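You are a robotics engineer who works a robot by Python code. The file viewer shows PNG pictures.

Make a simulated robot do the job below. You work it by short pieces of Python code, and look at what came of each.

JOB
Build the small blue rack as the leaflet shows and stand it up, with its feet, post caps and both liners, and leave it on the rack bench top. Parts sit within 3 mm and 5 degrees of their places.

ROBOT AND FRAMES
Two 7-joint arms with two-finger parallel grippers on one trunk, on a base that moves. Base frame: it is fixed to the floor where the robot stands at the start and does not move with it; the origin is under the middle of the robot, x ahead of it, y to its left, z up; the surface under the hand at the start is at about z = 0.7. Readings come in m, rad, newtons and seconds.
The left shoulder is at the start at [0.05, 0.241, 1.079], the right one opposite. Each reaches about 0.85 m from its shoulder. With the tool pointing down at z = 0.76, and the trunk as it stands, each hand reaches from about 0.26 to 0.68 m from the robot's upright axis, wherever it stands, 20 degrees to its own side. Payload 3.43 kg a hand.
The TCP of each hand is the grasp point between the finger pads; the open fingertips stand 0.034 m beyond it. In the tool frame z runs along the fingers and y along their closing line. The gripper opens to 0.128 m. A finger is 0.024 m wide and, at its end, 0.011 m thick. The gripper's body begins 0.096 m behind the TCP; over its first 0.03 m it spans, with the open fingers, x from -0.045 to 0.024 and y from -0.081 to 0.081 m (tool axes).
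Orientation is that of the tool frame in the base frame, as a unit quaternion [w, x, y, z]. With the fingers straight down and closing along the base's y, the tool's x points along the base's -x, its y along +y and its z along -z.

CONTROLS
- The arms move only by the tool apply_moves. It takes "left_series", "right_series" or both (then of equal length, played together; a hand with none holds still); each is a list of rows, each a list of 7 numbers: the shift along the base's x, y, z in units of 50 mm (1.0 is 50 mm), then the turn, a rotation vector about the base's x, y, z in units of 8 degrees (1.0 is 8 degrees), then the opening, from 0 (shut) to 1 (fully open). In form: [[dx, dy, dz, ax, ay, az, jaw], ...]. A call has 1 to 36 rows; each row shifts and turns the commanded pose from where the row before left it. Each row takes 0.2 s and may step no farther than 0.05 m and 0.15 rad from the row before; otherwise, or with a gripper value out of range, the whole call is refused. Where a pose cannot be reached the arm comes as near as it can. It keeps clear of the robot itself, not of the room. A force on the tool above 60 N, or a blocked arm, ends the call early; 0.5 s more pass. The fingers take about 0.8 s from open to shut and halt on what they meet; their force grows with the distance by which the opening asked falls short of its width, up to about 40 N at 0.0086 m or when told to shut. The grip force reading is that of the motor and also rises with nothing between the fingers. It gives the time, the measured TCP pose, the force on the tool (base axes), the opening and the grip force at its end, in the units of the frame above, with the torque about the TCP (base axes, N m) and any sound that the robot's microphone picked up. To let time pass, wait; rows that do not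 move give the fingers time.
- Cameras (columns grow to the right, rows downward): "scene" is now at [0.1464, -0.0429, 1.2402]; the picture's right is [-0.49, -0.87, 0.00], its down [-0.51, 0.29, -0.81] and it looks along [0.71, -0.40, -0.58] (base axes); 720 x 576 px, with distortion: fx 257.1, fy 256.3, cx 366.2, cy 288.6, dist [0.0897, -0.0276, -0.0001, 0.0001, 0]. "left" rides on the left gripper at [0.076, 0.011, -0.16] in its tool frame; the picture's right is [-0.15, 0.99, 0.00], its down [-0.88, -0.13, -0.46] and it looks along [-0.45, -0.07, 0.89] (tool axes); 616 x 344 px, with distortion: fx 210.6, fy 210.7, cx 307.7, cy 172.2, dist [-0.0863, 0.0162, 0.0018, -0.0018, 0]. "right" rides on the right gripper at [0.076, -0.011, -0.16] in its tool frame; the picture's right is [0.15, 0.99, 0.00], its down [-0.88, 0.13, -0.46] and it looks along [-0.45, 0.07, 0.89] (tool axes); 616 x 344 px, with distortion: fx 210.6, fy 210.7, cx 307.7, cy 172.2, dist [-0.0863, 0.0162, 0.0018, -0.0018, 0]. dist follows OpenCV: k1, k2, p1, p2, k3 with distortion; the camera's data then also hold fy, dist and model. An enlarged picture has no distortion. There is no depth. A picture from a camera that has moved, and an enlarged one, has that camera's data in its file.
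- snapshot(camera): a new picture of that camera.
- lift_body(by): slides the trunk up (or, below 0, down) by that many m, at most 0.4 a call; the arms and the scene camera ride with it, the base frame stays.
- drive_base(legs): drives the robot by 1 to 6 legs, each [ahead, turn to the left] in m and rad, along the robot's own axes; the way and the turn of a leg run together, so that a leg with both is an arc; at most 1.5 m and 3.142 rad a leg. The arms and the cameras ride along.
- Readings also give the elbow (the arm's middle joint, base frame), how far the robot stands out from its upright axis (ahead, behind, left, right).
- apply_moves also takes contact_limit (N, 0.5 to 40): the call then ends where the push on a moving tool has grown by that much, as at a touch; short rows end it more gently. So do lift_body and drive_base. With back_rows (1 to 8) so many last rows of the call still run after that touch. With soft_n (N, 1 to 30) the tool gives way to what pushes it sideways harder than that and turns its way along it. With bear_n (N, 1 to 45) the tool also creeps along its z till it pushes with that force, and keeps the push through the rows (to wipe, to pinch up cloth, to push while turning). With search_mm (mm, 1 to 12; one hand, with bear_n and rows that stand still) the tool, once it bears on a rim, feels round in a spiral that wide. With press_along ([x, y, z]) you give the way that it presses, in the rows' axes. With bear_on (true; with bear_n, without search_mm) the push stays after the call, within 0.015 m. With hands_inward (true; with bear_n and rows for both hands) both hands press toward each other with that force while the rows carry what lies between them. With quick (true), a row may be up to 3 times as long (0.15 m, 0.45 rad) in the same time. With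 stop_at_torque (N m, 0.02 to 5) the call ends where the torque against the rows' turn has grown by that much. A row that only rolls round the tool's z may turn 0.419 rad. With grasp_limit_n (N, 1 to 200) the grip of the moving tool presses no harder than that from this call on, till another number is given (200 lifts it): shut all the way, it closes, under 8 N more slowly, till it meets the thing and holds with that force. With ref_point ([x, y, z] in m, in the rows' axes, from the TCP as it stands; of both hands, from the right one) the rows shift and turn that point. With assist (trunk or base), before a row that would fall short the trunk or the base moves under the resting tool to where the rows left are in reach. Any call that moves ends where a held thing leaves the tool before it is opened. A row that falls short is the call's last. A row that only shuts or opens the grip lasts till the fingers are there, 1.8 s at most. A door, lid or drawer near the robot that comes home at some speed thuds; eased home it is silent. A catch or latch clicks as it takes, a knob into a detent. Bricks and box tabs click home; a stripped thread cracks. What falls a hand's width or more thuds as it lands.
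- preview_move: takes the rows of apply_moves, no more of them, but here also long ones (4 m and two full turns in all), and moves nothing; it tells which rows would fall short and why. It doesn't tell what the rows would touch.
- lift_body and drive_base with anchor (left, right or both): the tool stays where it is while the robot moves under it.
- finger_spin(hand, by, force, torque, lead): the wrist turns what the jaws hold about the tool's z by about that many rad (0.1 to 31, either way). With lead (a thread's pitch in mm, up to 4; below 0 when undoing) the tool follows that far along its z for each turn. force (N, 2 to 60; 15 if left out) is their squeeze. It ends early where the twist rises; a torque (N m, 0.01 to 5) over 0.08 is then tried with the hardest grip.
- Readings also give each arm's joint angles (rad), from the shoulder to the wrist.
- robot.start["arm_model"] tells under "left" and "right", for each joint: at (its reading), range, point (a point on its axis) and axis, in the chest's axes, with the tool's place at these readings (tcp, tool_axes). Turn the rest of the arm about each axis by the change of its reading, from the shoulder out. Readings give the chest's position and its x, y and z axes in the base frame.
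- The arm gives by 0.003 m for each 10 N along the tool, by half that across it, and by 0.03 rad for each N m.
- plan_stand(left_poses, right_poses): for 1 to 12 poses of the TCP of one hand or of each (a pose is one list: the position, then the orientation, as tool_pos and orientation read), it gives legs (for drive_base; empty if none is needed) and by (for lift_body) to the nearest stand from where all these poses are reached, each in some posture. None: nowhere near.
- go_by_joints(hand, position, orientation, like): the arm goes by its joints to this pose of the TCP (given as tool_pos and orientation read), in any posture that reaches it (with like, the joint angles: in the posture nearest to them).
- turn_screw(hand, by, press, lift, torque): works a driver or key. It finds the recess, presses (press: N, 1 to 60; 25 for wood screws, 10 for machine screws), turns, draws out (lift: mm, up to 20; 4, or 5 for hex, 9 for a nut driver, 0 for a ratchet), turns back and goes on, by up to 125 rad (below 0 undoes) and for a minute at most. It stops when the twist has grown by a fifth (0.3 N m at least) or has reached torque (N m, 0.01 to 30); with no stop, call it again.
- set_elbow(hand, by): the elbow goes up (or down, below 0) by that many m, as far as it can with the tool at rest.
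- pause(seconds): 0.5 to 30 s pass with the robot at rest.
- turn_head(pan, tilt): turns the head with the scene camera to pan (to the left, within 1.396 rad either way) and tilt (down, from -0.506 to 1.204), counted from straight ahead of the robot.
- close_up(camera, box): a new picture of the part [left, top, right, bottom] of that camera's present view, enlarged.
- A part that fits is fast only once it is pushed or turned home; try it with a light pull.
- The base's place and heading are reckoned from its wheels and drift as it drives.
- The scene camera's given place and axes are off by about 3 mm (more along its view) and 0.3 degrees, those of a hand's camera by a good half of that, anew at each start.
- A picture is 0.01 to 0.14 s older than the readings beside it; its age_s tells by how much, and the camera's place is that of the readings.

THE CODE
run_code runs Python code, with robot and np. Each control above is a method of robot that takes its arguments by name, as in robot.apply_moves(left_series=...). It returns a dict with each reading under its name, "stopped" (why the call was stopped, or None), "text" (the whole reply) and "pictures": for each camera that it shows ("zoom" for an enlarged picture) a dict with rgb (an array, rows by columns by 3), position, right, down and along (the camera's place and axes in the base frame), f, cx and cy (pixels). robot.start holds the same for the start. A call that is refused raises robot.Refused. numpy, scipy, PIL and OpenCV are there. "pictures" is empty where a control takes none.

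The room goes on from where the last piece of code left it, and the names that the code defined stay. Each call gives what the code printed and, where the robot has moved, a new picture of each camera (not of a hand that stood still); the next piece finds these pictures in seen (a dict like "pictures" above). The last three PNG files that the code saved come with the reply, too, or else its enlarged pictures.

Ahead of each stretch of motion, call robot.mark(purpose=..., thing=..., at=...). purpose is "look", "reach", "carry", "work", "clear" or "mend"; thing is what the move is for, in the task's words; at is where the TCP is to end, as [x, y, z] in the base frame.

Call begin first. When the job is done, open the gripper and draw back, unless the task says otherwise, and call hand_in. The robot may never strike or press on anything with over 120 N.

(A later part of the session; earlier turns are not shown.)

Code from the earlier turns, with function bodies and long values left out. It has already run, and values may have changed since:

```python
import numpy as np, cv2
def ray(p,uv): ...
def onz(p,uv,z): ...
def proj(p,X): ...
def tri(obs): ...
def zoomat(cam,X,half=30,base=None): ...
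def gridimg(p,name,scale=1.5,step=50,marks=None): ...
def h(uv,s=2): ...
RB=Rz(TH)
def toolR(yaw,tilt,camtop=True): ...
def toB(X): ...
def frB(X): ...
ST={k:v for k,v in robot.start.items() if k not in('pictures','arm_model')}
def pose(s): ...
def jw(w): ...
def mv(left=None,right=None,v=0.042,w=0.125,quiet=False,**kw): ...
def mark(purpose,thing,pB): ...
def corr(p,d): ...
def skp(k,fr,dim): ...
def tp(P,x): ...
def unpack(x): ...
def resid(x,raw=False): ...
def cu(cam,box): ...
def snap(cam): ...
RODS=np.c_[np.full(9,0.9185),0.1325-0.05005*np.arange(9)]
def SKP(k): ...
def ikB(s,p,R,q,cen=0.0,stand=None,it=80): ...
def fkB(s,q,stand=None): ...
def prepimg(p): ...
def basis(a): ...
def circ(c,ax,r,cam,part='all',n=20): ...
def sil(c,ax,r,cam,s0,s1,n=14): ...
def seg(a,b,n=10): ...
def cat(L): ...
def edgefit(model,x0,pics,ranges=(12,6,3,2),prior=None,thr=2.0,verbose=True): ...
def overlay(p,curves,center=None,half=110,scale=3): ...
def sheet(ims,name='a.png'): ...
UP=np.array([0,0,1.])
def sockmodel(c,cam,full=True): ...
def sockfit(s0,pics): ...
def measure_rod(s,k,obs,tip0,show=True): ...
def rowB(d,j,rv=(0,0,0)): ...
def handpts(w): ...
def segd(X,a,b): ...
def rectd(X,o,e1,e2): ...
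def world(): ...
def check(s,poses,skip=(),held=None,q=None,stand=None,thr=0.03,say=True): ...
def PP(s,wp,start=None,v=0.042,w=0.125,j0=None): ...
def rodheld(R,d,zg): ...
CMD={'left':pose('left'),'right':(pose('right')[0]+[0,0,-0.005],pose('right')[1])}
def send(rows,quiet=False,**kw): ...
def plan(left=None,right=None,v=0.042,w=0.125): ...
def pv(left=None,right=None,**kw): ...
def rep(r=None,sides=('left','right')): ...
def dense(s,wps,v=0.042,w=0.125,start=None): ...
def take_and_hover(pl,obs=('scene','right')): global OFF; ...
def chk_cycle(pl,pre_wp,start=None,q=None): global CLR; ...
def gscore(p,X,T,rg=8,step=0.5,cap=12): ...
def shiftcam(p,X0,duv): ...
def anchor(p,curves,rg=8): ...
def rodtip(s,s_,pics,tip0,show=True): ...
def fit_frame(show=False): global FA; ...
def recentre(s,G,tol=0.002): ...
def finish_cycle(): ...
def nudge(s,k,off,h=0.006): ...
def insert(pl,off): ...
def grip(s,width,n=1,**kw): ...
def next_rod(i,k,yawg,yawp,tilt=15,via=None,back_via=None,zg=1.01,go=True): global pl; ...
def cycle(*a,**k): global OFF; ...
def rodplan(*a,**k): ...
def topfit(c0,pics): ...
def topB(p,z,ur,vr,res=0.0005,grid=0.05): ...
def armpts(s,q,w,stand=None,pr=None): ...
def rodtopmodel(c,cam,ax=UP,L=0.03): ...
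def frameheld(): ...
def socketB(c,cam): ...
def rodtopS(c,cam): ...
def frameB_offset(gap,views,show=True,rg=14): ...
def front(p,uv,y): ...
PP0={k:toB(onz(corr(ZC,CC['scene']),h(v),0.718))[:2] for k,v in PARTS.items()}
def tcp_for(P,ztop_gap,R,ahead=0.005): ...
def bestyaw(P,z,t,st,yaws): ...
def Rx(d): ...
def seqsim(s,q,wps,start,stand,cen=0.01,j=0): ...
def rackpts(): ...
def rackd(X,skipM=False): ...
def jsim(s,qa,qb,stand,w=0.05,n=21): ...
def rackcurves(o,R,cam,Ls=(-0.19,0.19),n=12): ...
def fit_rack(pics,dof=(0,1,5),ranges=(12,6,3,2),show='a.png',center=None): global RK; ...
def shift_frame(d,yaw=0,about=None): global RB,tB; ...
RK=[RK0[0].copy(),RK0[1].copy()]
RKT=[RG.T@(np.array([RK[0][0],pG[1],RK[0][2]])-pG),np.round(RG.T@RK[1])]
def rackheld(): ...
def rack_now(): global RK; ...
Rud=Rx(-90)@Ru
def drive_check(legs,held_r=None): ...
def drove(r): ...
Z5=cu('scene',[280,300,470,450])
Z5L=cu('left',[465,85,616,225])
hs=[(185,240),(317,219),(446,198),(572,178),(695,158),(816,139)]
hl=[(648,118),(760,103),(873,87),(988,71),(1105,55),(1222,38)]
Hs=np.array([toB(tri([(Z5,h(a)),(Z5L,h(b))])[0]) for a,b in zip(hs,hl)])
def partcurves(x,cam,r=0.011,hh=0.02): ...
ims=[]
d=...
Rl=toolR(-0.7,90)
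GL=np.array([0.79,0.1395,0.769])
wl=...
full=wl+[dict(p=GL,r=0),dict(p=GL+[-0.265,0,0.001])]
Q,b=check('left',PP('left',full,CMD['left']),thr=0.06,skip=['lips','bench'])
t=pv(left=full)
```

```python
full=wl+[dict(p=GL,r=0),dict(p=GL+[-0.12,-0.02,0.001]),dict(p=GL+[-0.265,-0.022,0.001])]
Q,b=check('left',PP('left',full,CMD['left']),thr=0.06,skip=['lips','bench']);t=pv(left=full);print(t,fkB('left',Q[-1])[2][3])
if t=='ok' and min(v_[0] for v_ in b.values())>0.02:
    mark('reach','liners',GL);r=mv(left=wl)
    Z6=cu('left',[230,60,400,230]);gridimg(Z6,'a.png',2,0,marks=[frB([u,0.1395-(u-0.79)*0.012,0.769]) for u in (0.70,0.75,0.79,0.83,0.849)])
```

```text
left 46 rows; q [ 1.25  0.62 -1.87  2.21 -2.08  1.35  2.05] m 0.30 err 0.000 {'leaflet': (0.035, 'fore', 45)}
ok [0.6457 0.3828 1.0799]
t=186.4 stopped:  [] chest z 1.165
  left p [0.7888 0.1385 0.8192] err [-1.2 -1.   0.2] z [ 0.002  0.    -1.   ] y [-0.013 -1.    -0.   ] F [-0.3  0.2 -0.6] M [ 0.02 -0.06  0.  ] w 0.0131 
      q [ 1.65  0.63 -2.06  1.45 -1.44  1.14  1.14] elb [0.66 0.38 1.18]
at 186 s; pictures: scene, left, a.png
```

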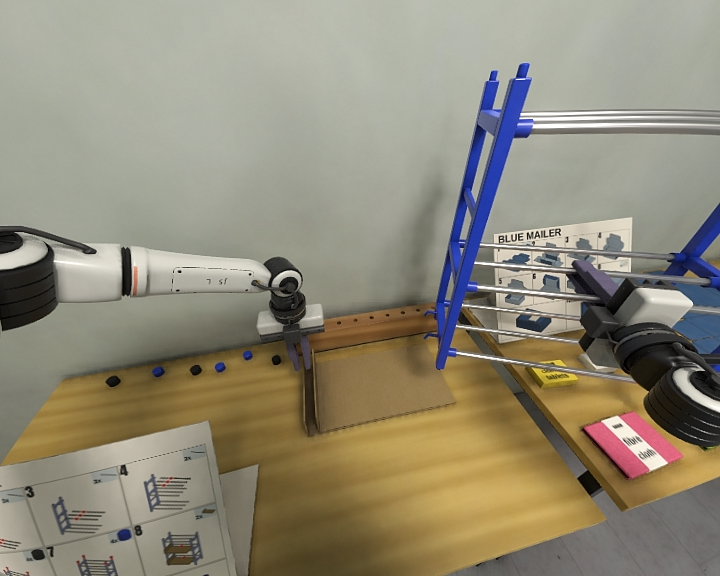

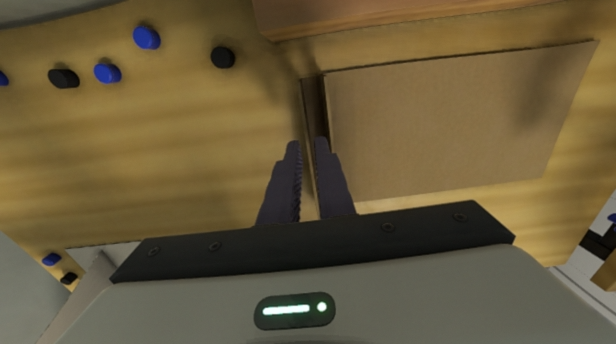

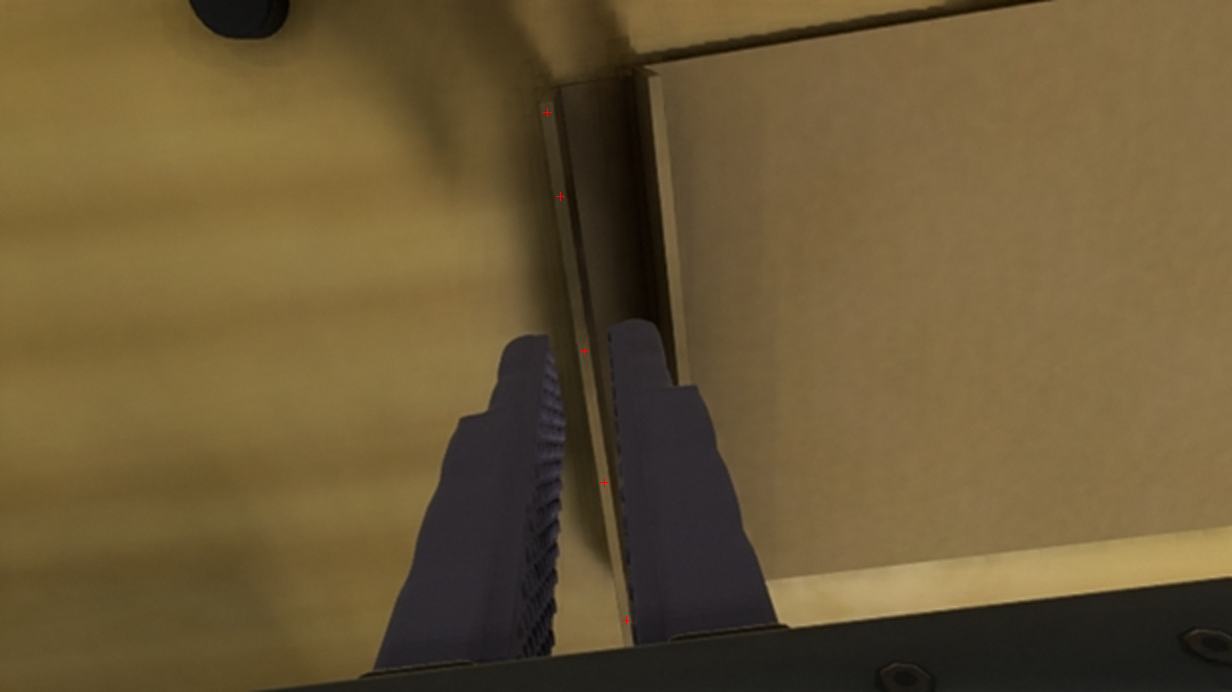

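```python
def fitpart(k,cam='left',P0=None,rg=24,show=True,half=29):
    c0=np.r_[PP0[k] if P0 is None else P0,0.70];p=zoomat(cam,frB(c0+[0,0,0.008]),half);r_,hh=(0.0115,0.0165) if k[0]=='f' else (0.0112,0.0155)
    d,_=gscore(p,*partcurves(c0,toB(p['position']),r_,hh),rg,1);c0=toB(onz(p,proj(p,frB(c0))+d,0.70))
    x=edgefit(lambda x,cam,p:partcurves(x,cam,r_,hh),c0[:2],[p],ranges=(4,2),verbose=False)
    im=overlay(p,[(partcurves(x,toB(p['position']),r_,hh)[0],(255,0,0))],c0+[0,0,0.008],90,1);return x,im
ims=[]
for k in ('f1','c1','c2','f2'):
    x,im=fitpart(k,P0=PP0[k]+[0.004,0]);print(k,x,x-PP0[k]);PP0[k]=x;ims.append(im)
for k in ('c3','f3'):PP0[k]=PP0[k]+[0.004,0]
sheet(ims)
r=mv(left=[dict(p=GL,v=0.02)],quiet=True);grip('left',0)
if 0.0005<ST['left_gripper_width']<0.005:
    mark('carry','liners',GL+[-0.265,-0.022,0.001])
    r=mv(left=[dict(p=GL+[-0.12,-0.02,0.0015],r=0.06),dict(p=GL+[-0.265,-0.022,0.0015],R=toolR(0,90))],v=0.024)
```

```text
f1 [0.8892 0.2228] [ 0.0037 -0.0001]
c1 [0.9269 0.3049] [0.0051 0.0007]
c2 [0.9022 0.373 ] [0.0086 0.0036]
f2 [0.9084 0.4345] [0.0035 0.0014]
t=189.0 stopped:  [] chest z 1.165
  left p [0.7896 0.1386 0.7682] err [-0.4 -0.9 -0.8] z [ 0.002  0.    -1.   ] y [-0.013 -1.    -0.   ] F [ 1.6 -0.2  1.1] M [-0.01  0.02  0.  ] w 0.0019 
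      q [ 1.55  0.59 -2.08  1.37 -1.48  1.06  1.12] elb [0.66 0.37 1.15]
t=192.1 stopped:  [] chest z 1.163
  left p [0.5251 0.1173 0.7711] err [ 0.1 -0.2  0.6] z [-0.004 -0.003 -1.   ] y [-0.003 -1.     0.003] F [-0.8  0.5 -0.4] M [ 0.13 -0.03  0.01] w 0.0019 
      q [ 1.58  0.5  -2.18  2.23 -1.97  1.09  2.19] elb [0.66 0.35 1.15]
at 192 s; pictures: scene, left, a.png
```

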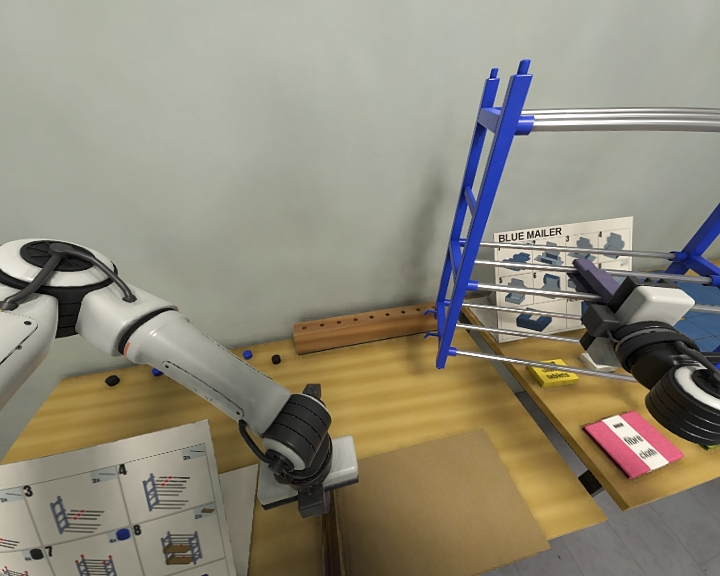

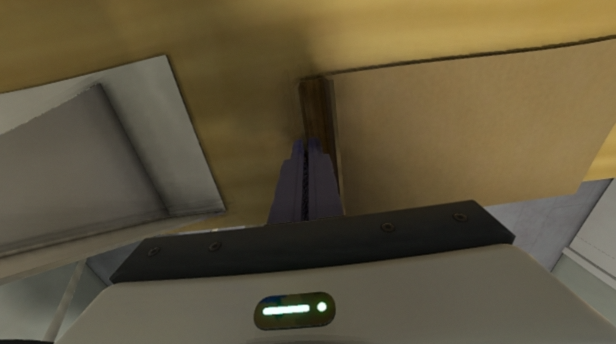

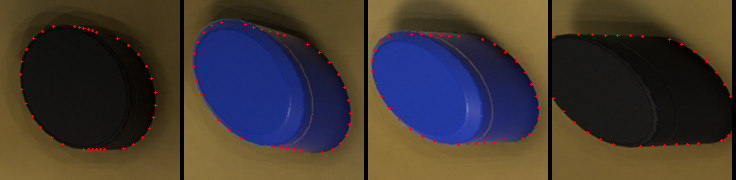

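```python
LIN=dict(u0=0.396,lips=[0.118,0.093])
LIPS=[];EXTRA={'rack':rackd,'lips':lambda X:np.min([rectd(X,[LIN['u0'],v_,0.70],[0.192,0,0],[0,0,0.073]) for v_ in LIN['lips']],0)}
def pickpose(k,yaw,tilt,dz=0):
    R=toolR(yaw,tilt);return tcp_for(PP0[k],0.7025+dz,R),R
p,R=CMD['left']
for yaw,tilt in ((-15,62),(-30,62),(0,65)):
    G,Rg=pickpose('f1',yaw,tilt)
    wl=[dict(p=p+[0,0,0.075],j=jw(0.012),r=0.025,v=0.03),dict(p=[0.72,0.13,0.86],R=toolR(yaw/2,78),j=jw(0.045),r=0.06),dict(p=G+[0,0,0.07],R=Rg,r=0.03),dict(p=G,v=0.02)]
    Q,b=check('left',PP('left',wl,CMD['left'],j0=jw(0.012)),thr=0.06,skip=['bench','lips']);print(yaw,tilt,fkB('left',Q[-1])[2][3].round(2),pv(left=wl))
RC=np.array([0.697,-0.022,0.938]);Gdown=RC-Rud@RKT[0]
wr=[dict(p=[0.66,-0.20,1.03],r=0.06),dict(p=Gdown+[0,0,0.06],R=Rud,r=0.04),dict(p=Gdown+[0,0,0.006],v=0.02)]
Q,b=check('right',PP('right',wr,CMD['right']),held=rackheld(),skip=['rack'],thr=0.06);print(fkB('right',Q[-1])[2][3].round(2),pv(right=wr))
```

```text
left 34 rows; q [ 1.28  0.91 -1.85  1.49 -2.23  0.75  1.08] m 0.20 err 0.000 {'leaflet': (0.029, 'hand', 11), 'holder': (0.022, 'hand', 25)}
-15 62 [0.62 0.46 1.1 ] ok
   left 34 rows; q [ 1.26  0.96 -1.83  1.45 -2.03  0.61  0.63] m 0.20 err 0.000 {'leaflet': (0.026, 'hand', 10), 'wall': (0.055, 'hand', 33), 'holder': (0.026, 'hand', 25)}
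-30 62 [0.61 0.48 1.1 ] ok
   left 34 rows; q [ 1.31  0.82 -1.87  1.43 -2.18  0.9   1.32] m 0.20 err 0.000 {'leaflet': (0.031, 'hand', 11), 'wall': (0.057, 'hand', 33), 'holder': (0.02, 'hand', 24)}
0 65 [0.63 0.44 1.1 ] ok
   right 26 rows; q [ 0.67  0.41 -1.48  2.02 -0.83 -1.16 -0.09] m 0.24 err 0.000 {'leaflet': (0.046, 'held', 22), 'bench': (-0.006, 'held', 25), 'holder': (0.047, 'held', 8), 'lips': (0.023, 'held', 25)}
[ 0.31 -0.29  0.93] ok
at 192 s; pictures: scene
```

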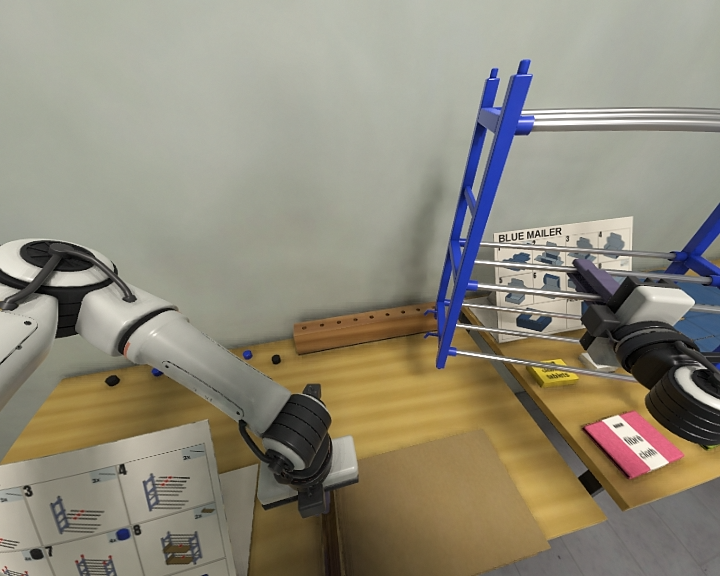

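```python
G,Rg=pickpose('f1',-20,60)
mark('clear','liners',p+[0,0,0.075]);send({'left_series':[rowB([0,0,-0.002],0),rowB([0,0,0],jw(0.012))]},quiet=True)
p,R=CMD['left']
wl=[dict(p=p+[0,0,0.075],j=jw(0.012),r=0.025,v=0.03),dict(p=[0.72,0.13,0.86],R=toolR(-10,78),j=jw(0.042),r=0.06),dict(p=G+[-0.02,0.01,0.075],R=Rg,r=0.03),dict(p=G+[0,0,0.03],v=0.02)]
mark('reach','foot',G);r=mv(left=wl)
x,im=fitpart('f1');print(x,x-PP0['f1']);sheet([im])
```

```text
t=196.5 stopped:  [] chest z 1.163
  left p [0.8775 0.2269 0.767 ] err [-0.7  0.2 -0.9] z [ 0.472 -0.168 -0.866] y [-0.339 -0.941 -0.002] F [0.5 0.7 0. ] M [ 0.03 -0.01  0.02] w 0.042 
      q [ 1.52  0.93 -2.14  1.58 -2.19  0.63  1.12] elb [0.63 0.47 1.14]
[0.8879 0.222 ] [-0.0013 -0.0008]
at 197 s; pictures: scene, left, a.png
```

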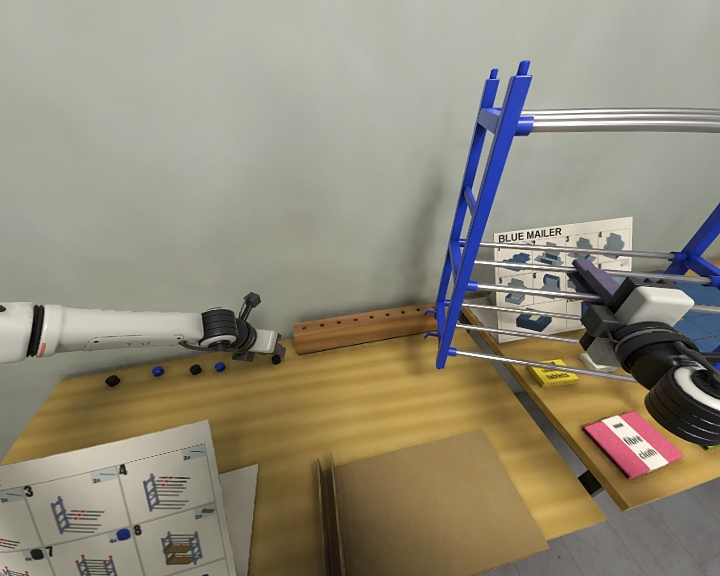

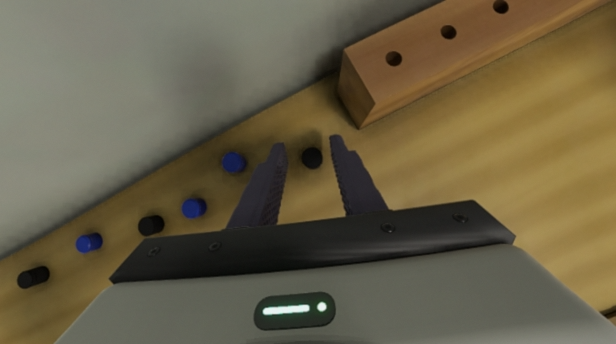

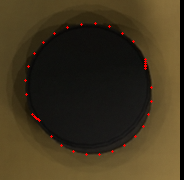

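```python
HELD={}
def pick(k,G,Rg):
    r=mv(left=[dict(p=G,R=Rg,v=0.014)],quiet=True)
    x,im0=fitpart(k,rg=10);p,R=pose('left');PP0[k]=x
    grip('left',0);w=ST['left_gripper_width'];p,R=pose('left')
    loc=R.T@(np.r_[x,0.70]-p);print('  part in tool',(loc*1000).round(1));loc[1]=0
    ax=R.T@UP;ax[1]=0;HELD.update(k=k,loc=loc,ax=ax/np.linalg.norm(ax))
    return 0.019<w<0.0245
PP0['f1']=x;G,Rg=pickpose('f1',-20,60)
if pick('f1',G,Rg):
    mark('carry','foot',[0.615,-0.229,1.26])
    wl=[dict(p=G+[0,0,0.06],r=0.04),dict(p=[0.80,0.36,1.02],R=toolR(-30,60),r=0.08),dict(p=[0.76,0.36,1.20],R=toolR(-45,60))]
    Q,b=check('left',PP('left',wl,CMD['left']),thr=0.06,skip=['bench']);t=pv(left=wl);print(t)
    if t=='ok':r=mv(left=wl)
```

```text
t=198.7 stopped:  [] chest z 1.163
  left p [0.8766 0.2273 0.7397] err [-0.4  1.3  1.8] z [ 0.47  -0.168 -0.867] y [-0.34  -0.941 -0.002] F [-0.2 -0.1  0.3] M [-0.01 -0.   -0.04] w 0.0217 
      q [ 1.44  0.9  -2.13  1.52 -2.25  0.59  1.16] elb [0.63 0.46 1.13]
  part in tool [-9.2  0.8 40.5]
   left 28 rows; q [ 2.09  1.44 -1.31  1.75 -1.32  1.79  0.01] m 0.22 err 0.000 {'holder': (0.041, 'hand', 1)}
ok
t=202.4 stopped:  [] chest z 1.170
  left p [0.7592 0.3623 1.1986] err [-0.8  2.3 -1.4] z [ 0.355 -0.355 -0.865] y [-0.706 -0.708  0.001] F [ 0.1  0.8 -0.3] M [ 0.   -0.01  0.01] w 0.0217 
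      q [ 2.29  1.47 -1.54  1.77 -1.3   1.75  0.  ] elb [0.5  0.59 1.2 ]
at 202 s; pictures: scene, left, 508_zoom.png
```

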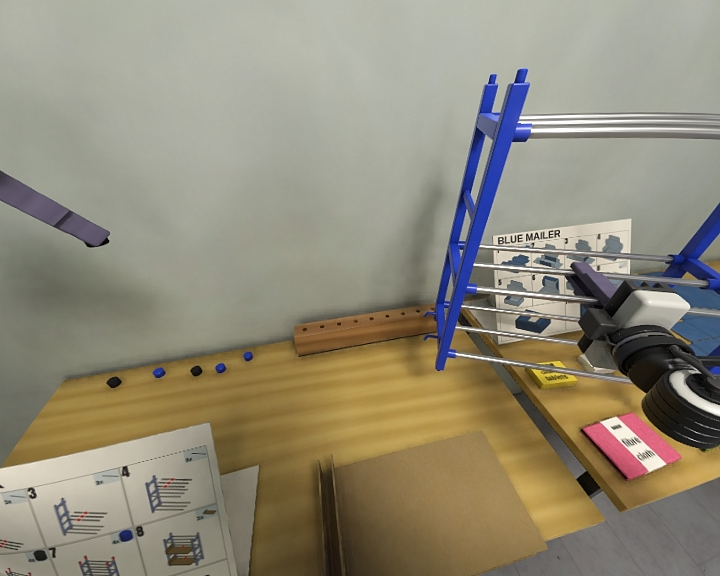

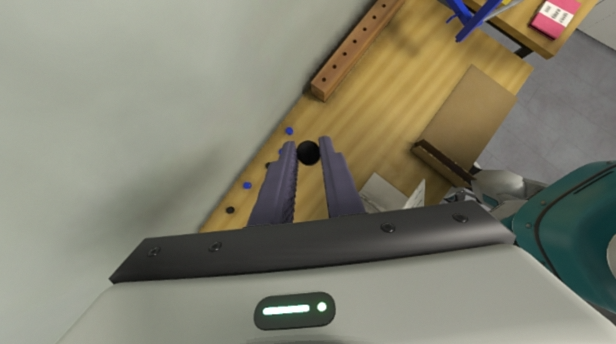

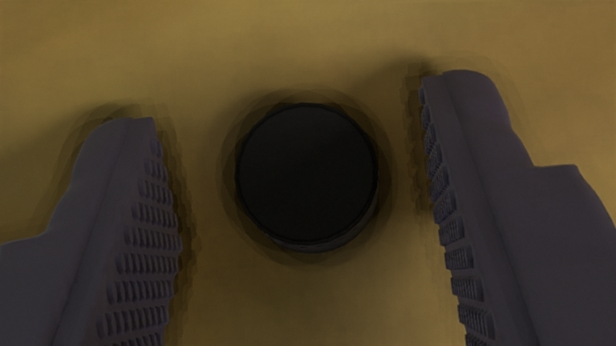

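```python
t=pv(right=wr);print(t)
if t=='ok':
    mark('carry','rack',Gdown);r=mv(right=wr)
    r=send({'right_series':[rowB([0,0,-0.003],0)]*4},contact_limit=6)
    CMD['right']=(np.r_[Gdown[:2],pose('right')[0][2]],Rud)
    rack_now();print(RK[0])
    fit_rack([snap('scene'),snap('right'),snap('left')],dof=range(6),ranges=(4,2))
```

```text
ok
t=206.0 stopped:  [] chest z 1.170
  right p [ 0.6752 -0.0232  0.9461] err [-0.5 -0.5  1.8] z [ 1.    -0.003 -0.004] y [-0.004 -0.001 -1.   ] F [ 0.   0.2 -7.6] M [-0.02  0.16  0.02] w 0.0109 
      q [ 0.75  0.41 -1.58  2.02 -0.81 -1.23 -0.02] elb [ 0.32 -0.3   0.96]
t=207.1 stopped:  [] chest z 1.170
  right p [ 0.6756 -0.0218  0.9358] err [-0.1  1.   3.5] z [1.    0.    0.001] y [ 0.001 -0.001 -1.   ] F [ 1.  -0.6 -2.4] M [-0.05  0.22  0.  ] w 0.0109 
      q [ 0.74  0.41 -1.59  1.98 -0.84 -1.21  0.01] elb [ 0.32 -0.3   0.95]
[ 0.6969 -0.021   0.9356]
  fit med|res| 0.48 px, inliers 438/1188
  rack [ 0.6967 -0.0206  0.9359] moved rot deg [-0.01  0.09 -0.16]
at 207 s; pictures: scene, right, a.png
```

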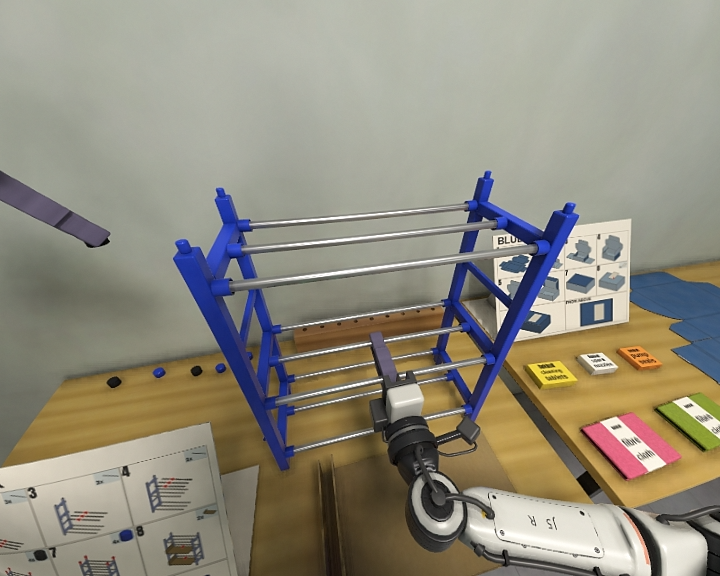

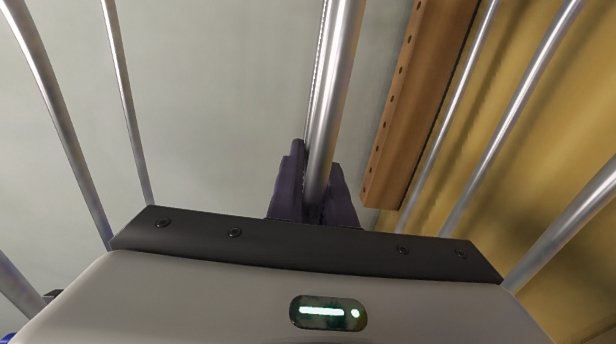

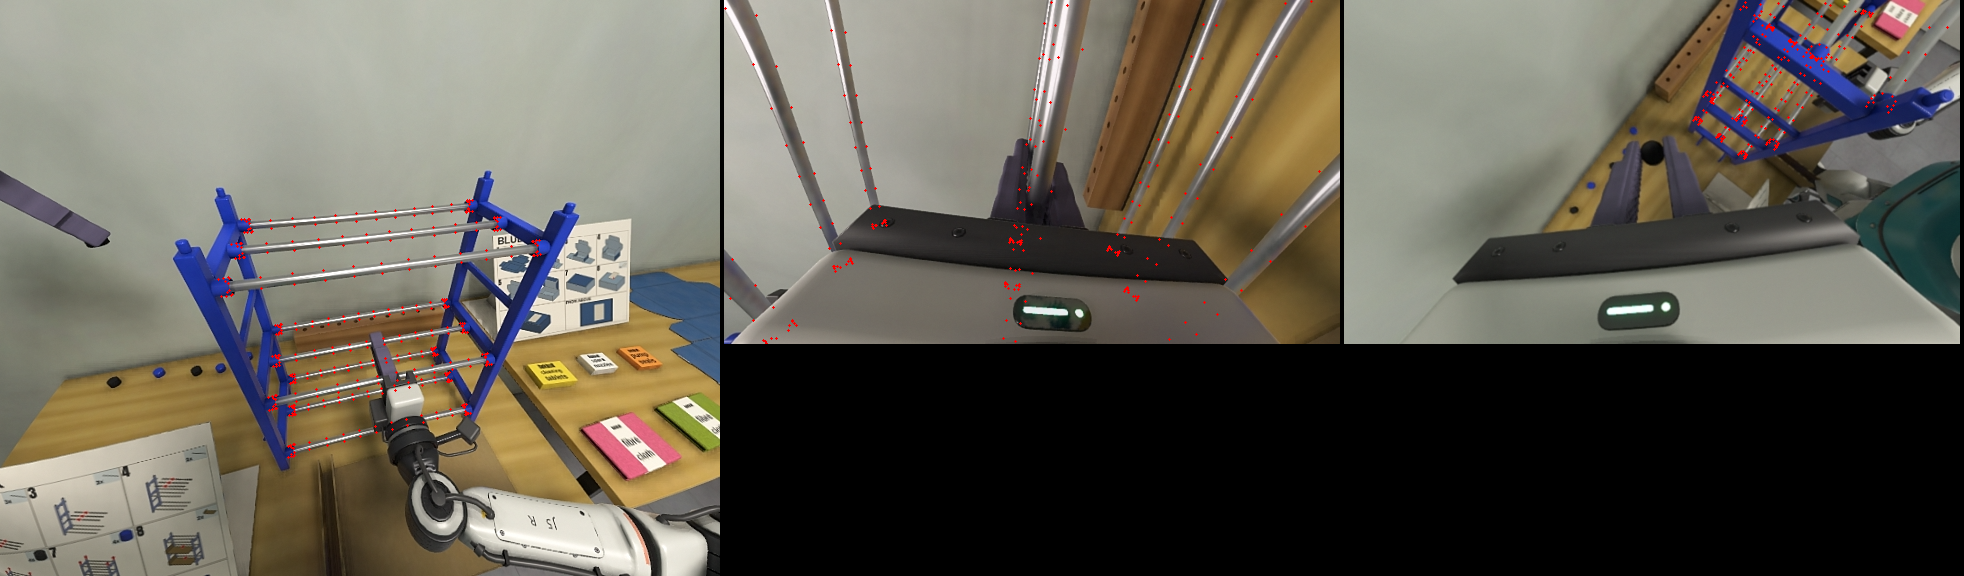

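```python
def pegpos(name,end='B'):
    hh=-0.289 if end=='B' else 0.236;best=None
    C=[RK[0]+RK[1]@[u,hh,l] for u in (-0.082,0.082) for l in (-0.2085,0.2085)]
    C=sorted(C,key=lambda c:c[0]);C=C[:2] if name[0]=='N' else C[2:];C=sorted(C,key=lambda c:c[1]);return C[0] if name[1]=='R' else C[1]
ims=[]
for n in ('NL','FL','FR','NR'):
    c0=pegpos(n);p=zoomat('scene',frB(c0),48);cam=toB(p['position'])
    ims.append(overlay(p,[(circ(c0,UP,0.005,cam)[0],(255,0,0)),(circ(c0-[0,0,0.013],UP,0.005,cam)[0],(0,255,0))],c0-[0,0,0.008],80,2));print(n,c0)
pL,RL=pose('left');c0=pL+RL@HELD['loc'];p=zoomat('scene',frB(c0),48);cam=toB(p['position'])
im5=overlay(p,[(circ(c0,RL@HELD['ax'],0.0115,cam)[0],(255,0,0))],c0,80,2)
p=zoomat('left',frB(c0),29);cam=toB(p['position']);im6=overlay(p,[(circ(c0+0.0165*RL@HELD['ax'],RL@HELD['ax'],0.0115,cam)[0],(255,0,0))],c0+[0,0,0.016],160,1)
c0=pegpos('NL');p=zoomat('left',frB(c0),29);cam=toB(p['position']);im7=overlay(p,[(circ(c0,UP,0.005,cam)[0],(255,0,0))],c0,160,1)
sheet(ims,'a.png');sheet([im5,im6,im7],'b.png')
```

```text
NL [0.6154 0.1884 1.2248]
FL [0.7794 0.188  1.2247]
FR [ 0.7783 -0.229   1.2251]
NR [ 0.6143 -0.2286  1.2251]
at 207 s; pictures: a.png, b.png
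```

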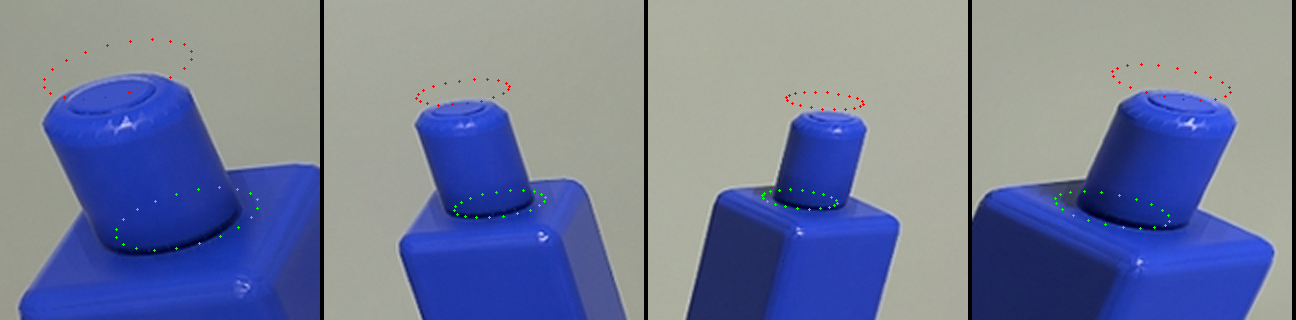

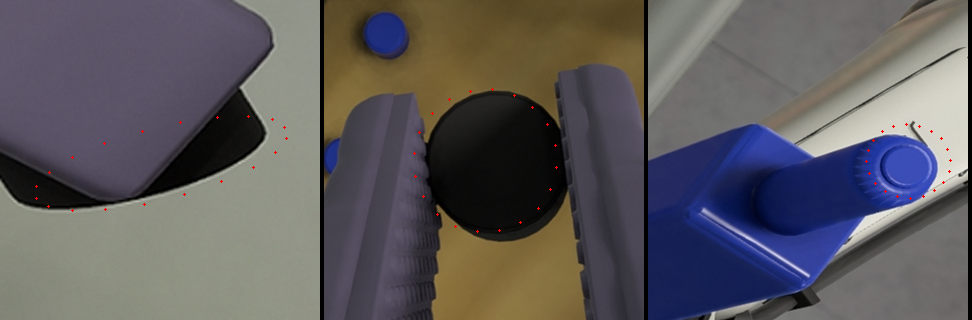

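```python
def fit_held(show=True):
    k=HELD['k'];r_,hh=(0.0115,0.0165) if k[0]=='f' else (0.0112,0.0155)
    pL,RL=pose('left');a=RL@HELD['ax'];c0=pL+RL@HELD['loc'];p=zoomat('left',frB(c0+a*hh),29);_,u,v=basis(a)
    def model(x,cam,pp):
        c=c0+x[0]*u+x[1]*v;return cat([circ(c+a*hh,a,r_,cam,'far',48),circ(c,a,r_,cam,'near',48)])
    cam=toB(p['position']);d,_=gscore(p,*model([0,0],cam,p),16,1);c1=toB(tri([(p,proj(p,frB(c0))+d)])[0]) if False else None
    vv=ray(p,proj(p,frB(c0))+d)@RB;X=cam+vv*((c0-cam)@a/(vv@a))
    x=edgefit(model,[(X-c0)@u,(X-c0)@v],[p],ranges=(3,2),verbose=False);HELD['vis']=RL.T@(c0+x[0]*u+x[1]*v-pL)
    print('  held part seen at',(HELD['vis']*1000).round(1));return overlay(p,[(model(x,cam,p)[0],(255,0,0))],c0+a*hh,110,1)
def pegcurves(c,cam,r=0.005):
    L=[sil(c,UP,r,cam,-0.0105,-0.002,8),circ(c-[0,0,0.0118],UP,r,cam,'near',20),circ(c,UP,0.0036,cam,'far',16)]
    return cat(L)
im=fit_held();ims=[im];PEG={}
for n in ('NL','FL','FR','NR'):
    c0=pegpos(n)-[0,0,0.0022];p=zoomat('scene',frB(c0),48);cam=toB(p['position']);d,_=gscore(p,*pegcurves(c0,cam),16,0.5);q=shiftcam(p,c0,d)
    print(n,d,(toB(p['position'])-toB(q['position']))*1000);ims.append(overlay(q,[(pegcurves(c0,toB(q['position']))[0],(255,0,0))],c0-[0,0,0.005],55,2));PEG[n]=c0
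sheet(ims)
def placepose(n,yaw,gap,back=0.0):
    # keep the part's axis upright
    tilt=np.degrees(np.arctan2(-HELD['ax'][2],HELD['ax'][0]));R=toolR(yaw,tilt);f=np.array([np.cos(np.radians(yaw)),np.sin(np.radians(yaw)),0])
    return PEG[n]+[0,0,gap]-back*f-R@HELD.get('vis',HELD['loc']),R
def partheld(): return np.array([np.r_[HELD['loc']+HELD['ax']*0.008,0.012]])
for n,yaw in (('NR',-65),('FL',-45),('NL',-75)):
    H,Rp=placepose(n,yaw,0.01,0.025);H2,_=placepose(n,yaw,0.006)
    wl=[dict(p=[0.74,0.31,1.30],R=toolR(-50,60),r=0.05),dict(p=H+[0,0,0.02],R=Rp,r=0.02),dict(p=H),dict(p=H2)]
    Q,b=check('left',PP('left',wl,CMD['left']),thr=0.03,skip=['bench'],held=partheld());print(n,pv(left=wl))
```

```text
held part seen at [-9.6  1.8 40.3]
NL [-11.  -2.] [-0.2857  1.222   0.6221]
FL [-6.  -2.5] [-0.1167  1.0784  0.679 ]
FR [ 5.5 -2. ] [-0.6428 -1.1095  0.6091]
NR [11.5 -2. ] [-1.1508 -1.2178  0.6996]
   left 36 rows; q [ 2.25 -0.16 -1.5   0.92 -1.2   1.44  0.42] m 0.12 err 0.000 {'rack': (-0.012, 'held', 35)}
NR ok
   left 16 rows; q [ 2.28  0.98 -1.51  1.61 -1.28  1.69  0.32] m 0.13 err 0.000 {'rack': (-0.012, 'held', 15)}
FL ok
   left 18 rows; q [ 2.34  1.15 -1.34  1.93 -0.89  1.73  0.14] m 0.10 err 0.000 {'rack': (-0.012, 'held', 17)}
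NL ok
at 207 s; pictures: scene, a.png
```

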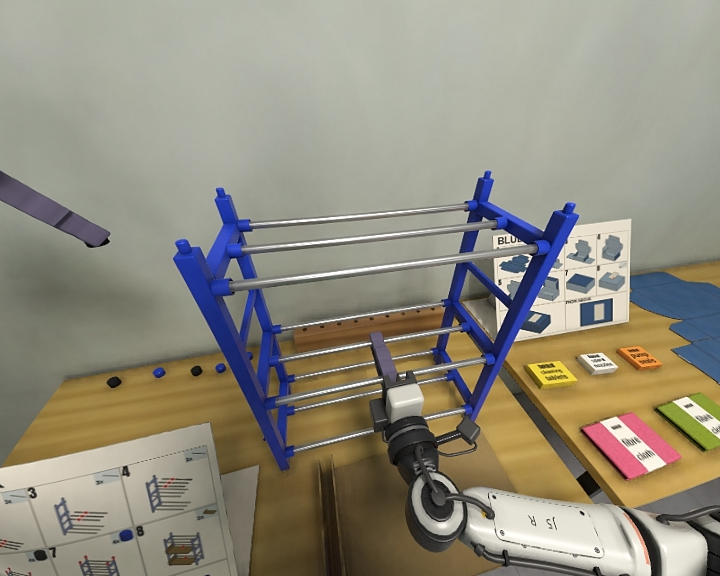

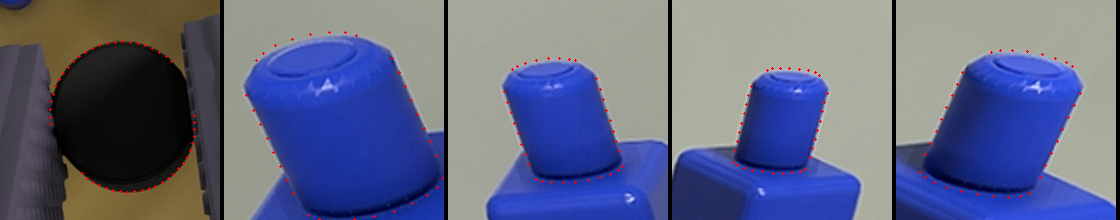

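```python
def pegcurves(c,cam,r=0.005):
    return cat([sil(c,UP,r,cam,-0.0095,-0.002,8),circ(c-[0,0,0.0108],UP,r,cam,'near',20),circ(c,UP,0.0036,cam,'far',16)])
for n in PEG:PEG[n]=PEG[n]+[0,0.001*(1 if n[1]=='L' else -1),0]
H,Rp=placepose('NR',-65,0.010,0.025)
wl=[dict(p=[0.73,0.30,1.305],R=toolR(-50,60),r=0.05),dict(p=[0.66,-0.10,1.30],R=Rp,r=0.06),dict(p=H,v=0.03)]
Q,b=check('left',PP('left',wl,CMD['left']),thr=0.03,skip=['bench'],held=partheld());t=pv(left=wl);print(t)
if t=='ok':
    r=mv(left=wl)
    c0=PEG['NR'];pl_=zoomat('left',frB(c0+[0,0.012,0.0]),29);ps=zoomat('scene',frB(c0+[0,0.012,0.01]),48)
    sheet([overlay(pl_,[(circ(c0,UP,0.005,toB(pl_['position']))[0],(255,0,0))],scale=1),overlay(ps,[(pegcurves(c0,toB(ps['position']))[0],(255,0,0))],c0+[0,0.012,0.01],173,1)])
```

```text
left 36 rows; q [ 2.27 -0.08 -1.5   1.06 -1.19  1.44  0.49] m 0.12 err 0.000 {'rack': (0.004, 'held', 35)}
ok
t=211.1 stopped:  [] chest z 1.171
  left p [ 0.6005 -0.1957  1.2688] err [ 0.1 -0.2 -3.8] z [ 0.21  -0.449 -0.868] y [-0.907 -0.422 -0.001] F [0.6 0.3 0.1] M [-0.02 -0.01  0.01] w 0.0217 
      q [ 2.27 -0.08 -1.5   1.06 -1.18  1.43  0.49] elb [0.55 0.19 1.37]
at 211 s; pictures: scene, left, a.png
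```

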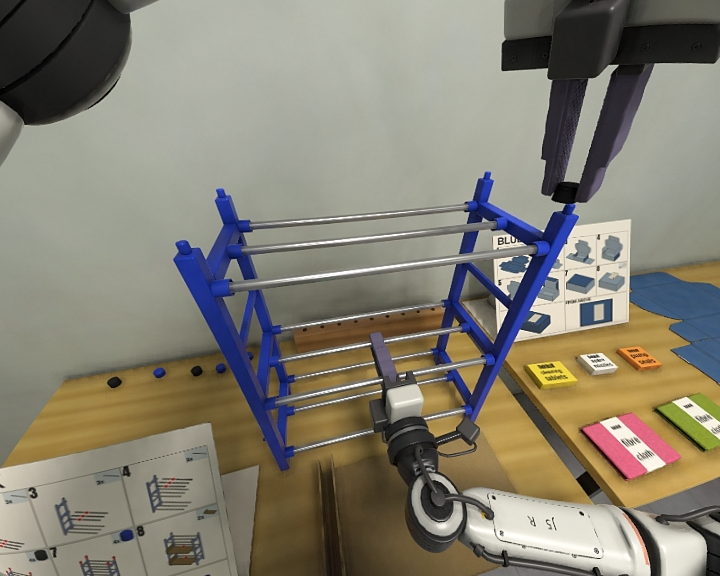

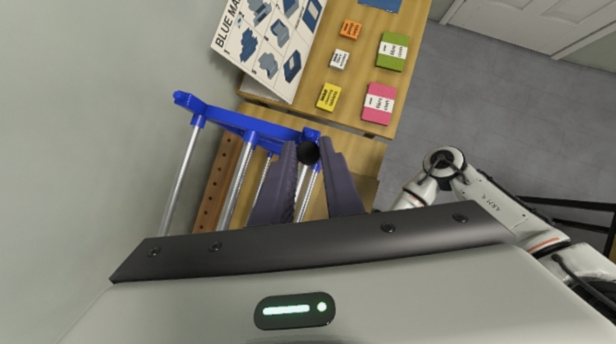

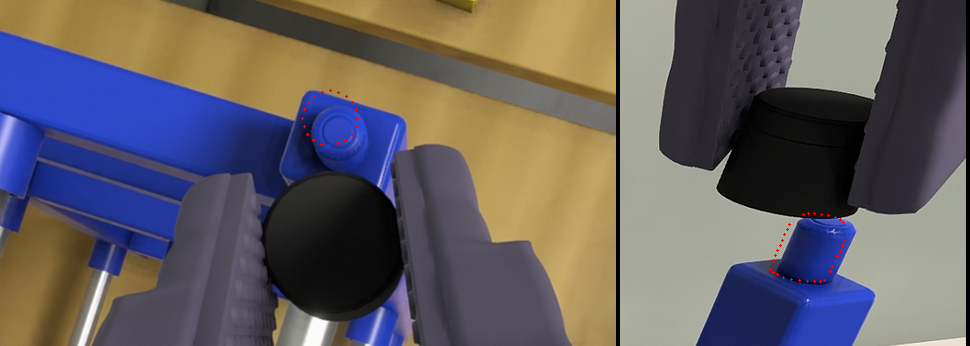

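```python
def pegtop(c,cam):
    a,b=RK[1][:,0],RK[1][:,2];e=c-[0,0,0.0115];K=[e+a*0.0098*i+b*0.0088*j for i,j in((1,1),(1,-1),(-1,-1),(-1,1))]
    return cat([circ(c-[0,0,0.0012],UP,0.005,cam,'all',28),circ(c,UP,0.0030,cam,'all',12)]+[seg(K[i]*0.85+K[(i+1)%4]*0.15,K[i]*0.15+K[(i+1)%4]*0.85,8) for i in range(4)])
def pegside(c,cam):
    a,b=RK[1][:,0],RK[1][:,2];e=c-[0,0,0.0115];K=np.array([e+a*0.0094*i+b*0.0084*j for i,j in((1,1),(1,-1),(-1,-1),(-1,1))])
    d=np.cross(UP,e-cam);s=K@d
    return cat([sil(c,UP,0.005,cam,-0.008,-0.003,8),circ(c-[0,0,0.0108],UP,0.005,cam,'near',28)]+[seg(K[i]-[0,0,0.002],K[i]-[0,0,0.025],8) for i in(s.argmin(),s.argmax())])
def heldcurves(c,a,cam,k):
    r_,hh=(0.0115,0.0165) if k[0]=='f' else (0.0112,0.0155)
    v=cam-c;v/=np.linalg.norm(v)
    if v@a>0.8:return cat([circ(c+a*hh,a,r_,cam,'far',48),circ(c,a,r_,cam,'near',48)])
    return cat([circ(c,a,r_,cam,'near',48),sil(c,a,r_,cam,0.001,0.008,6),circ(c+a*hh,a,r_,cam,'far',24)])
def measure_part(n,use_left=True,rg=20):
    pL,RL=pose('left');a=RL@HELD['ax'];c0=pL+RL@HELD['vis'];pg=PEG[n];k=HELD['k'];pics=[];A=[];Bv=[];ims=[]
    for cam_ in (['left'] if use_left else [])+['scene']:
        p=zoomat(cam_,frB((c0+pg)/2),29 if cam_=='left' else 48);cam=toB(p['position']);f=pegtop if cam_=='left' else pegside
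        d,_=gscore(p,*f(pg,cam),rg,0.5,cap=8);q=shiftcam(p,pg,d);cam=toB(q['position'])
        d2,_=gscore(q,*heldcurves(c0,a,cam,k),rg+6,0.5,cap=10)
        J=np.array([(proj(q,frB(c0+e*1e-4))-proj(q,frB(c0)))/1e-4 for e in np.eye(3)]).T;A.append(J);Bv.append(d2);pics.append((q,f))
    A.append(np.eye(3)*400);Bv.append(np.zeros(3) if use_left else HELD.get('bias',np.zeros(3)))
    x=np.linalg.lstsq(np.vstack(A),np.concatenate(Bv),rcond=None)[0]
    if use_left:HELD['bias']=x
    sheet([overlay(q,[(f(pg,toB(q['position']))[0],(0,255,0)),(heldcurves(c0+x,a,toB(q['position']),k)[0],(255,0,0))],(c0+pg)/2+[0,0,0.004],150,1) for q,f in pics])
    off=c0+x-pg;print('  part-peg mm',(off*1000).round(1),'bias',(x*1000).round(1),'res px',(np.vstack(A)@x-np.concatenate(Bv))[:-3].round(1));return off
off=measure_part('NR')
```

```text
part-peg mm [-8.4 22.7  9.7] bias [2.1 0.  3.6] res px [-0.3  0.1  0.3  0.2]
at 211 s; pictures: a.png
```

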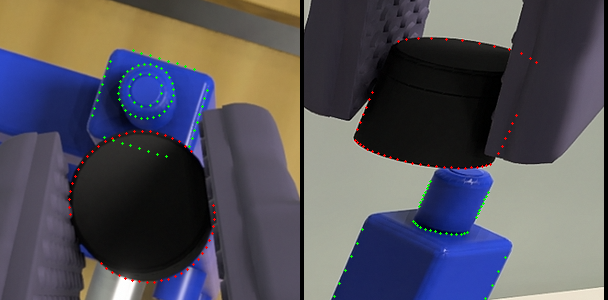

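```python
def over_peg(n,off,h=0.005):
    d=np.array([-off[0],-off[1],-(off[2]-h)])
    send({'left_series':[rowB(d*0.45,0),rowB(d*0.45,0),rowB(d*0.1,0),rowB([0,0,0],0)]},quiet=True)
    return measure_part(n,False,10)
off=over_peg('NR',off);rep(None,['left'])
```

```text
part-peg mm [-1.5  1.   4.8] bias [1.8 1.2 0.9] res px [0. 0.]
  left p [ 0.6078 -0.2185  1.2667] err [-1.  -0.4 -1.2] z [ 0.208 -0.449 -0.869] y [-0.907 -0.421  0.   ] F [ 0.2 -0.   0.7] M [ 0.01 -0.02  0.01] w 0.0217 
      q [ 2.25 -0.17 -1.51  0.92 -1.19  1.44  0.43] elb [0.55 0.17 1.36]
at 212 s; pictures: scene, left, a.png
```

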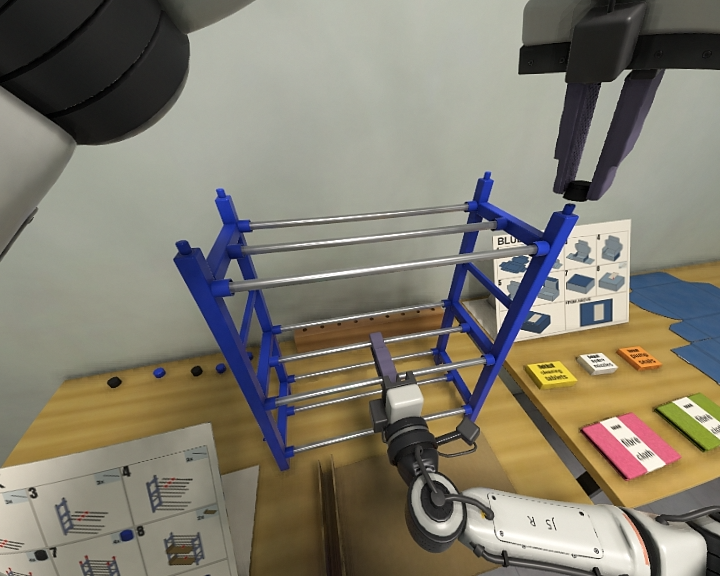

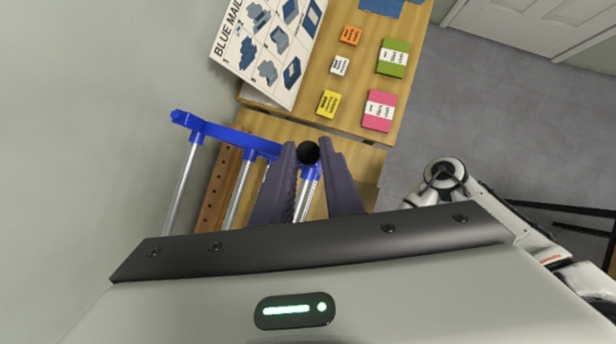

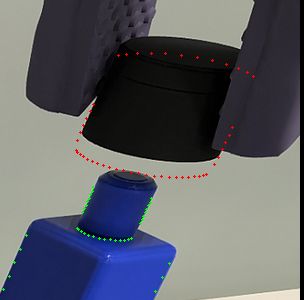

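```python
def measure_part(n,use_left=True,rg=20):
    pL,RL=pose('left');a=RL@HELD['ax'];c0=pL+RL@HELD['vis'];pg=PEG[n];k=HELD['k'];pics=[];A=[];Bv=[]
    if not use_left:c0=c0+HELD['bias']
    for cam_ in (['left'] if use_left else [])+['scene']:
        p=zoomat(cam_,frB((c0+pg)/2),29 if cam_=='left' else 48);cam=toB(p['position']);f=pegtop if cam_=='left' else pegside
        d,_=gscore(p,*f(pg,cam),20,0.5,cap=8);q=shiftcam(p,pg,d);cam=toB(q['position'])
        d2,_=gscore(q,*heldcurves(c0,a,cam,k),rg+8,0.5,cap=10)
        J=np.array([(proj(q,frB(c0+e*1e-4))-proj(q,frB(c0)))/1e-4 for e in np.eye(3)]).T;A.append(J);Bv.append(d2);pics.append((q,f))
    A.append(np.eye(3)*200);Bv.append(np.zeros(3))
    x=np.linalg.lstsq(np.vstack(A),np.concatenate(Bv),rcond=None)[0]
    if use_left:HELD['bias']=x
    sheet([overlay(q,[(f(pg,toB(q['position']))[0],(0,255,0)),(heldcurves(c0+x,a,toB(q['position']),k)[0],(255,0,0))],(c0+pg)/2+[0,0,0.004],150,1) for q,f in pics])
    off=c0+x-pg;print('  part-peg mm',(off*1000).round(1),'corr',(x*1000).round(1),'res px',(np.vstack(A)@x-np.concatenate(Bv))[:-3].round(1));return off
off=measure_part('NR',False,10)
```

```text
part-peg mm [-0.7  0.2  7.5] corr [ 0.5  0.4 -0.1] res px [0. 0.]
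at 212 s; pictures: a.png
```

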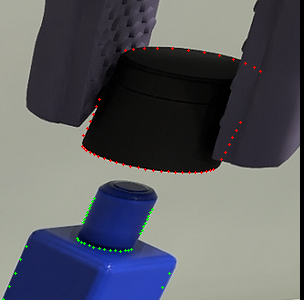

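```python
def press_part(n,off,lim=7):
    k=HELD['k'];ztop=pose('left')[0][2]-off[2];c0=CMD['left'];mark('work','foot' if k[0]=='f' else 'post cap',np.r_[pose('left')[0][:2],ztop-0.0115])
    rows=[rowB([-off[0]*0.7,-off[1]*0.7,-max(off[2]-0.004,0.001)],0)]+[rowB([0,0,-0.004],0)]*6
    r=send({'left_series':rows},contact_limit=lim);dep=ztop-pose('left')[0][2];sn='snap' in r['text']
    CMD['left']=(np.r_[c0[0][:2]-off[:2]*0.7,pose('left')[0][2]],c0[1])
    print('  depth %.4f'%dep,'SNAP' if sn else 'no snap')
    p=zoomat('scene',frB(PEG[n]),48);sheet([overlay(p,[],PEG[n],130,1)],'b.png');return sn
press_part('NR',off)
```

```text
t=213.6 stopped: stopped in row 5 (left hand): the force on the tool changed by as much as was asked; the commanded p [] chest z 1.171
  left p [ 0.6095 -0.2157  1.259 ] err [0. 0. 0.] z [ 0.207 -0.456 -0.866] y [-0.907 -0.422  0.005] F [0.2 0.4 0.7] M [-0.04  0.03  0.  ] w 0.0217 
      q [ 2.24 -0.14 -1.52  0.97 -1.2   1.41  0.45] elb [0.55 0.17 1.36]
  depth 0.0002 no snap
at 214 s; pictures: scene, left, b.png
```

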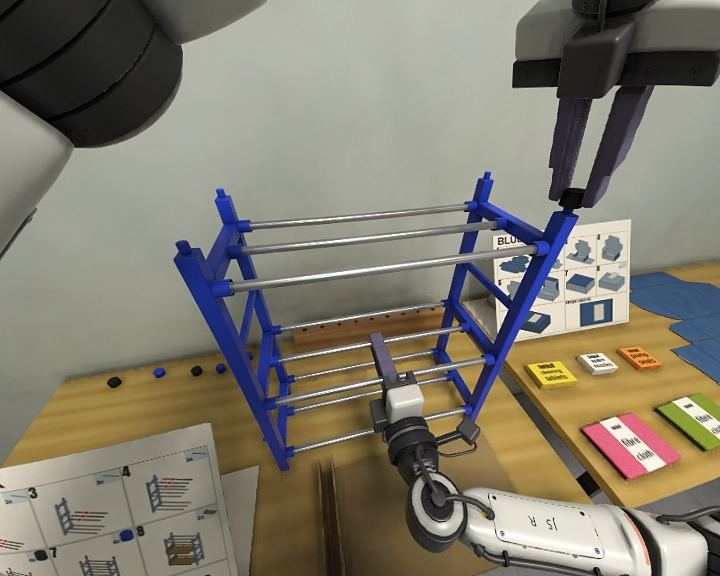

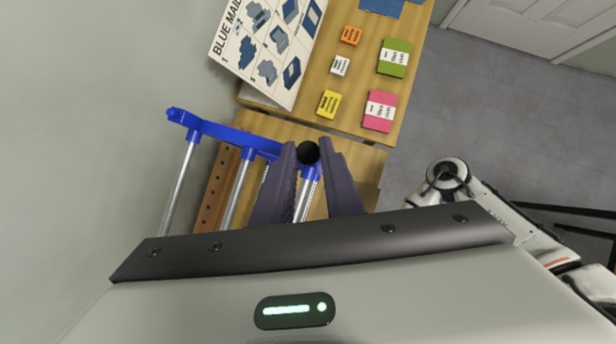

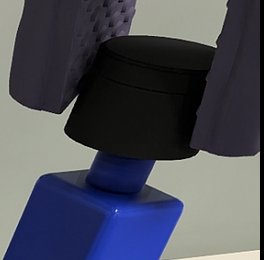

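```python
off=measure_part('NR',False,14)
mark('mend','foot',pose('left')[0]-off)
send({'left_series':[rowB([-off[0]*0.8,-off[1]*0.8,0],0),rowB([0,0,0],0)]})
off=measure_part('NR',False,14)
```

```text
part-peg mm [-0.6  1.3  0.5] corr [-1.1 -1.1  0.5] res px [-0. -0.]
t=214.0 stopped:  [] chest z 1.171
  left p [ 0.6091 -0.2173  1.2599] err [-0.7  2.1  0.9] z [ 0.206 -0.454 -0.867] y [-0.907 -0.422  0.005] F [-1.   1.7  0. ] M [0.04 0.04 0.  ] w 0.0217 
      q [ 2.24 -0.15 -1.52  0.96 -1.2   1.42  0.44] elb [0.55 0.18 1.36]
  part-peg mm [-0.3  0.7  0.6] corr [-0.3 -0.1 -0.3] res px [-0. -0.]
at 214 s; pictures: scene, a.png
```

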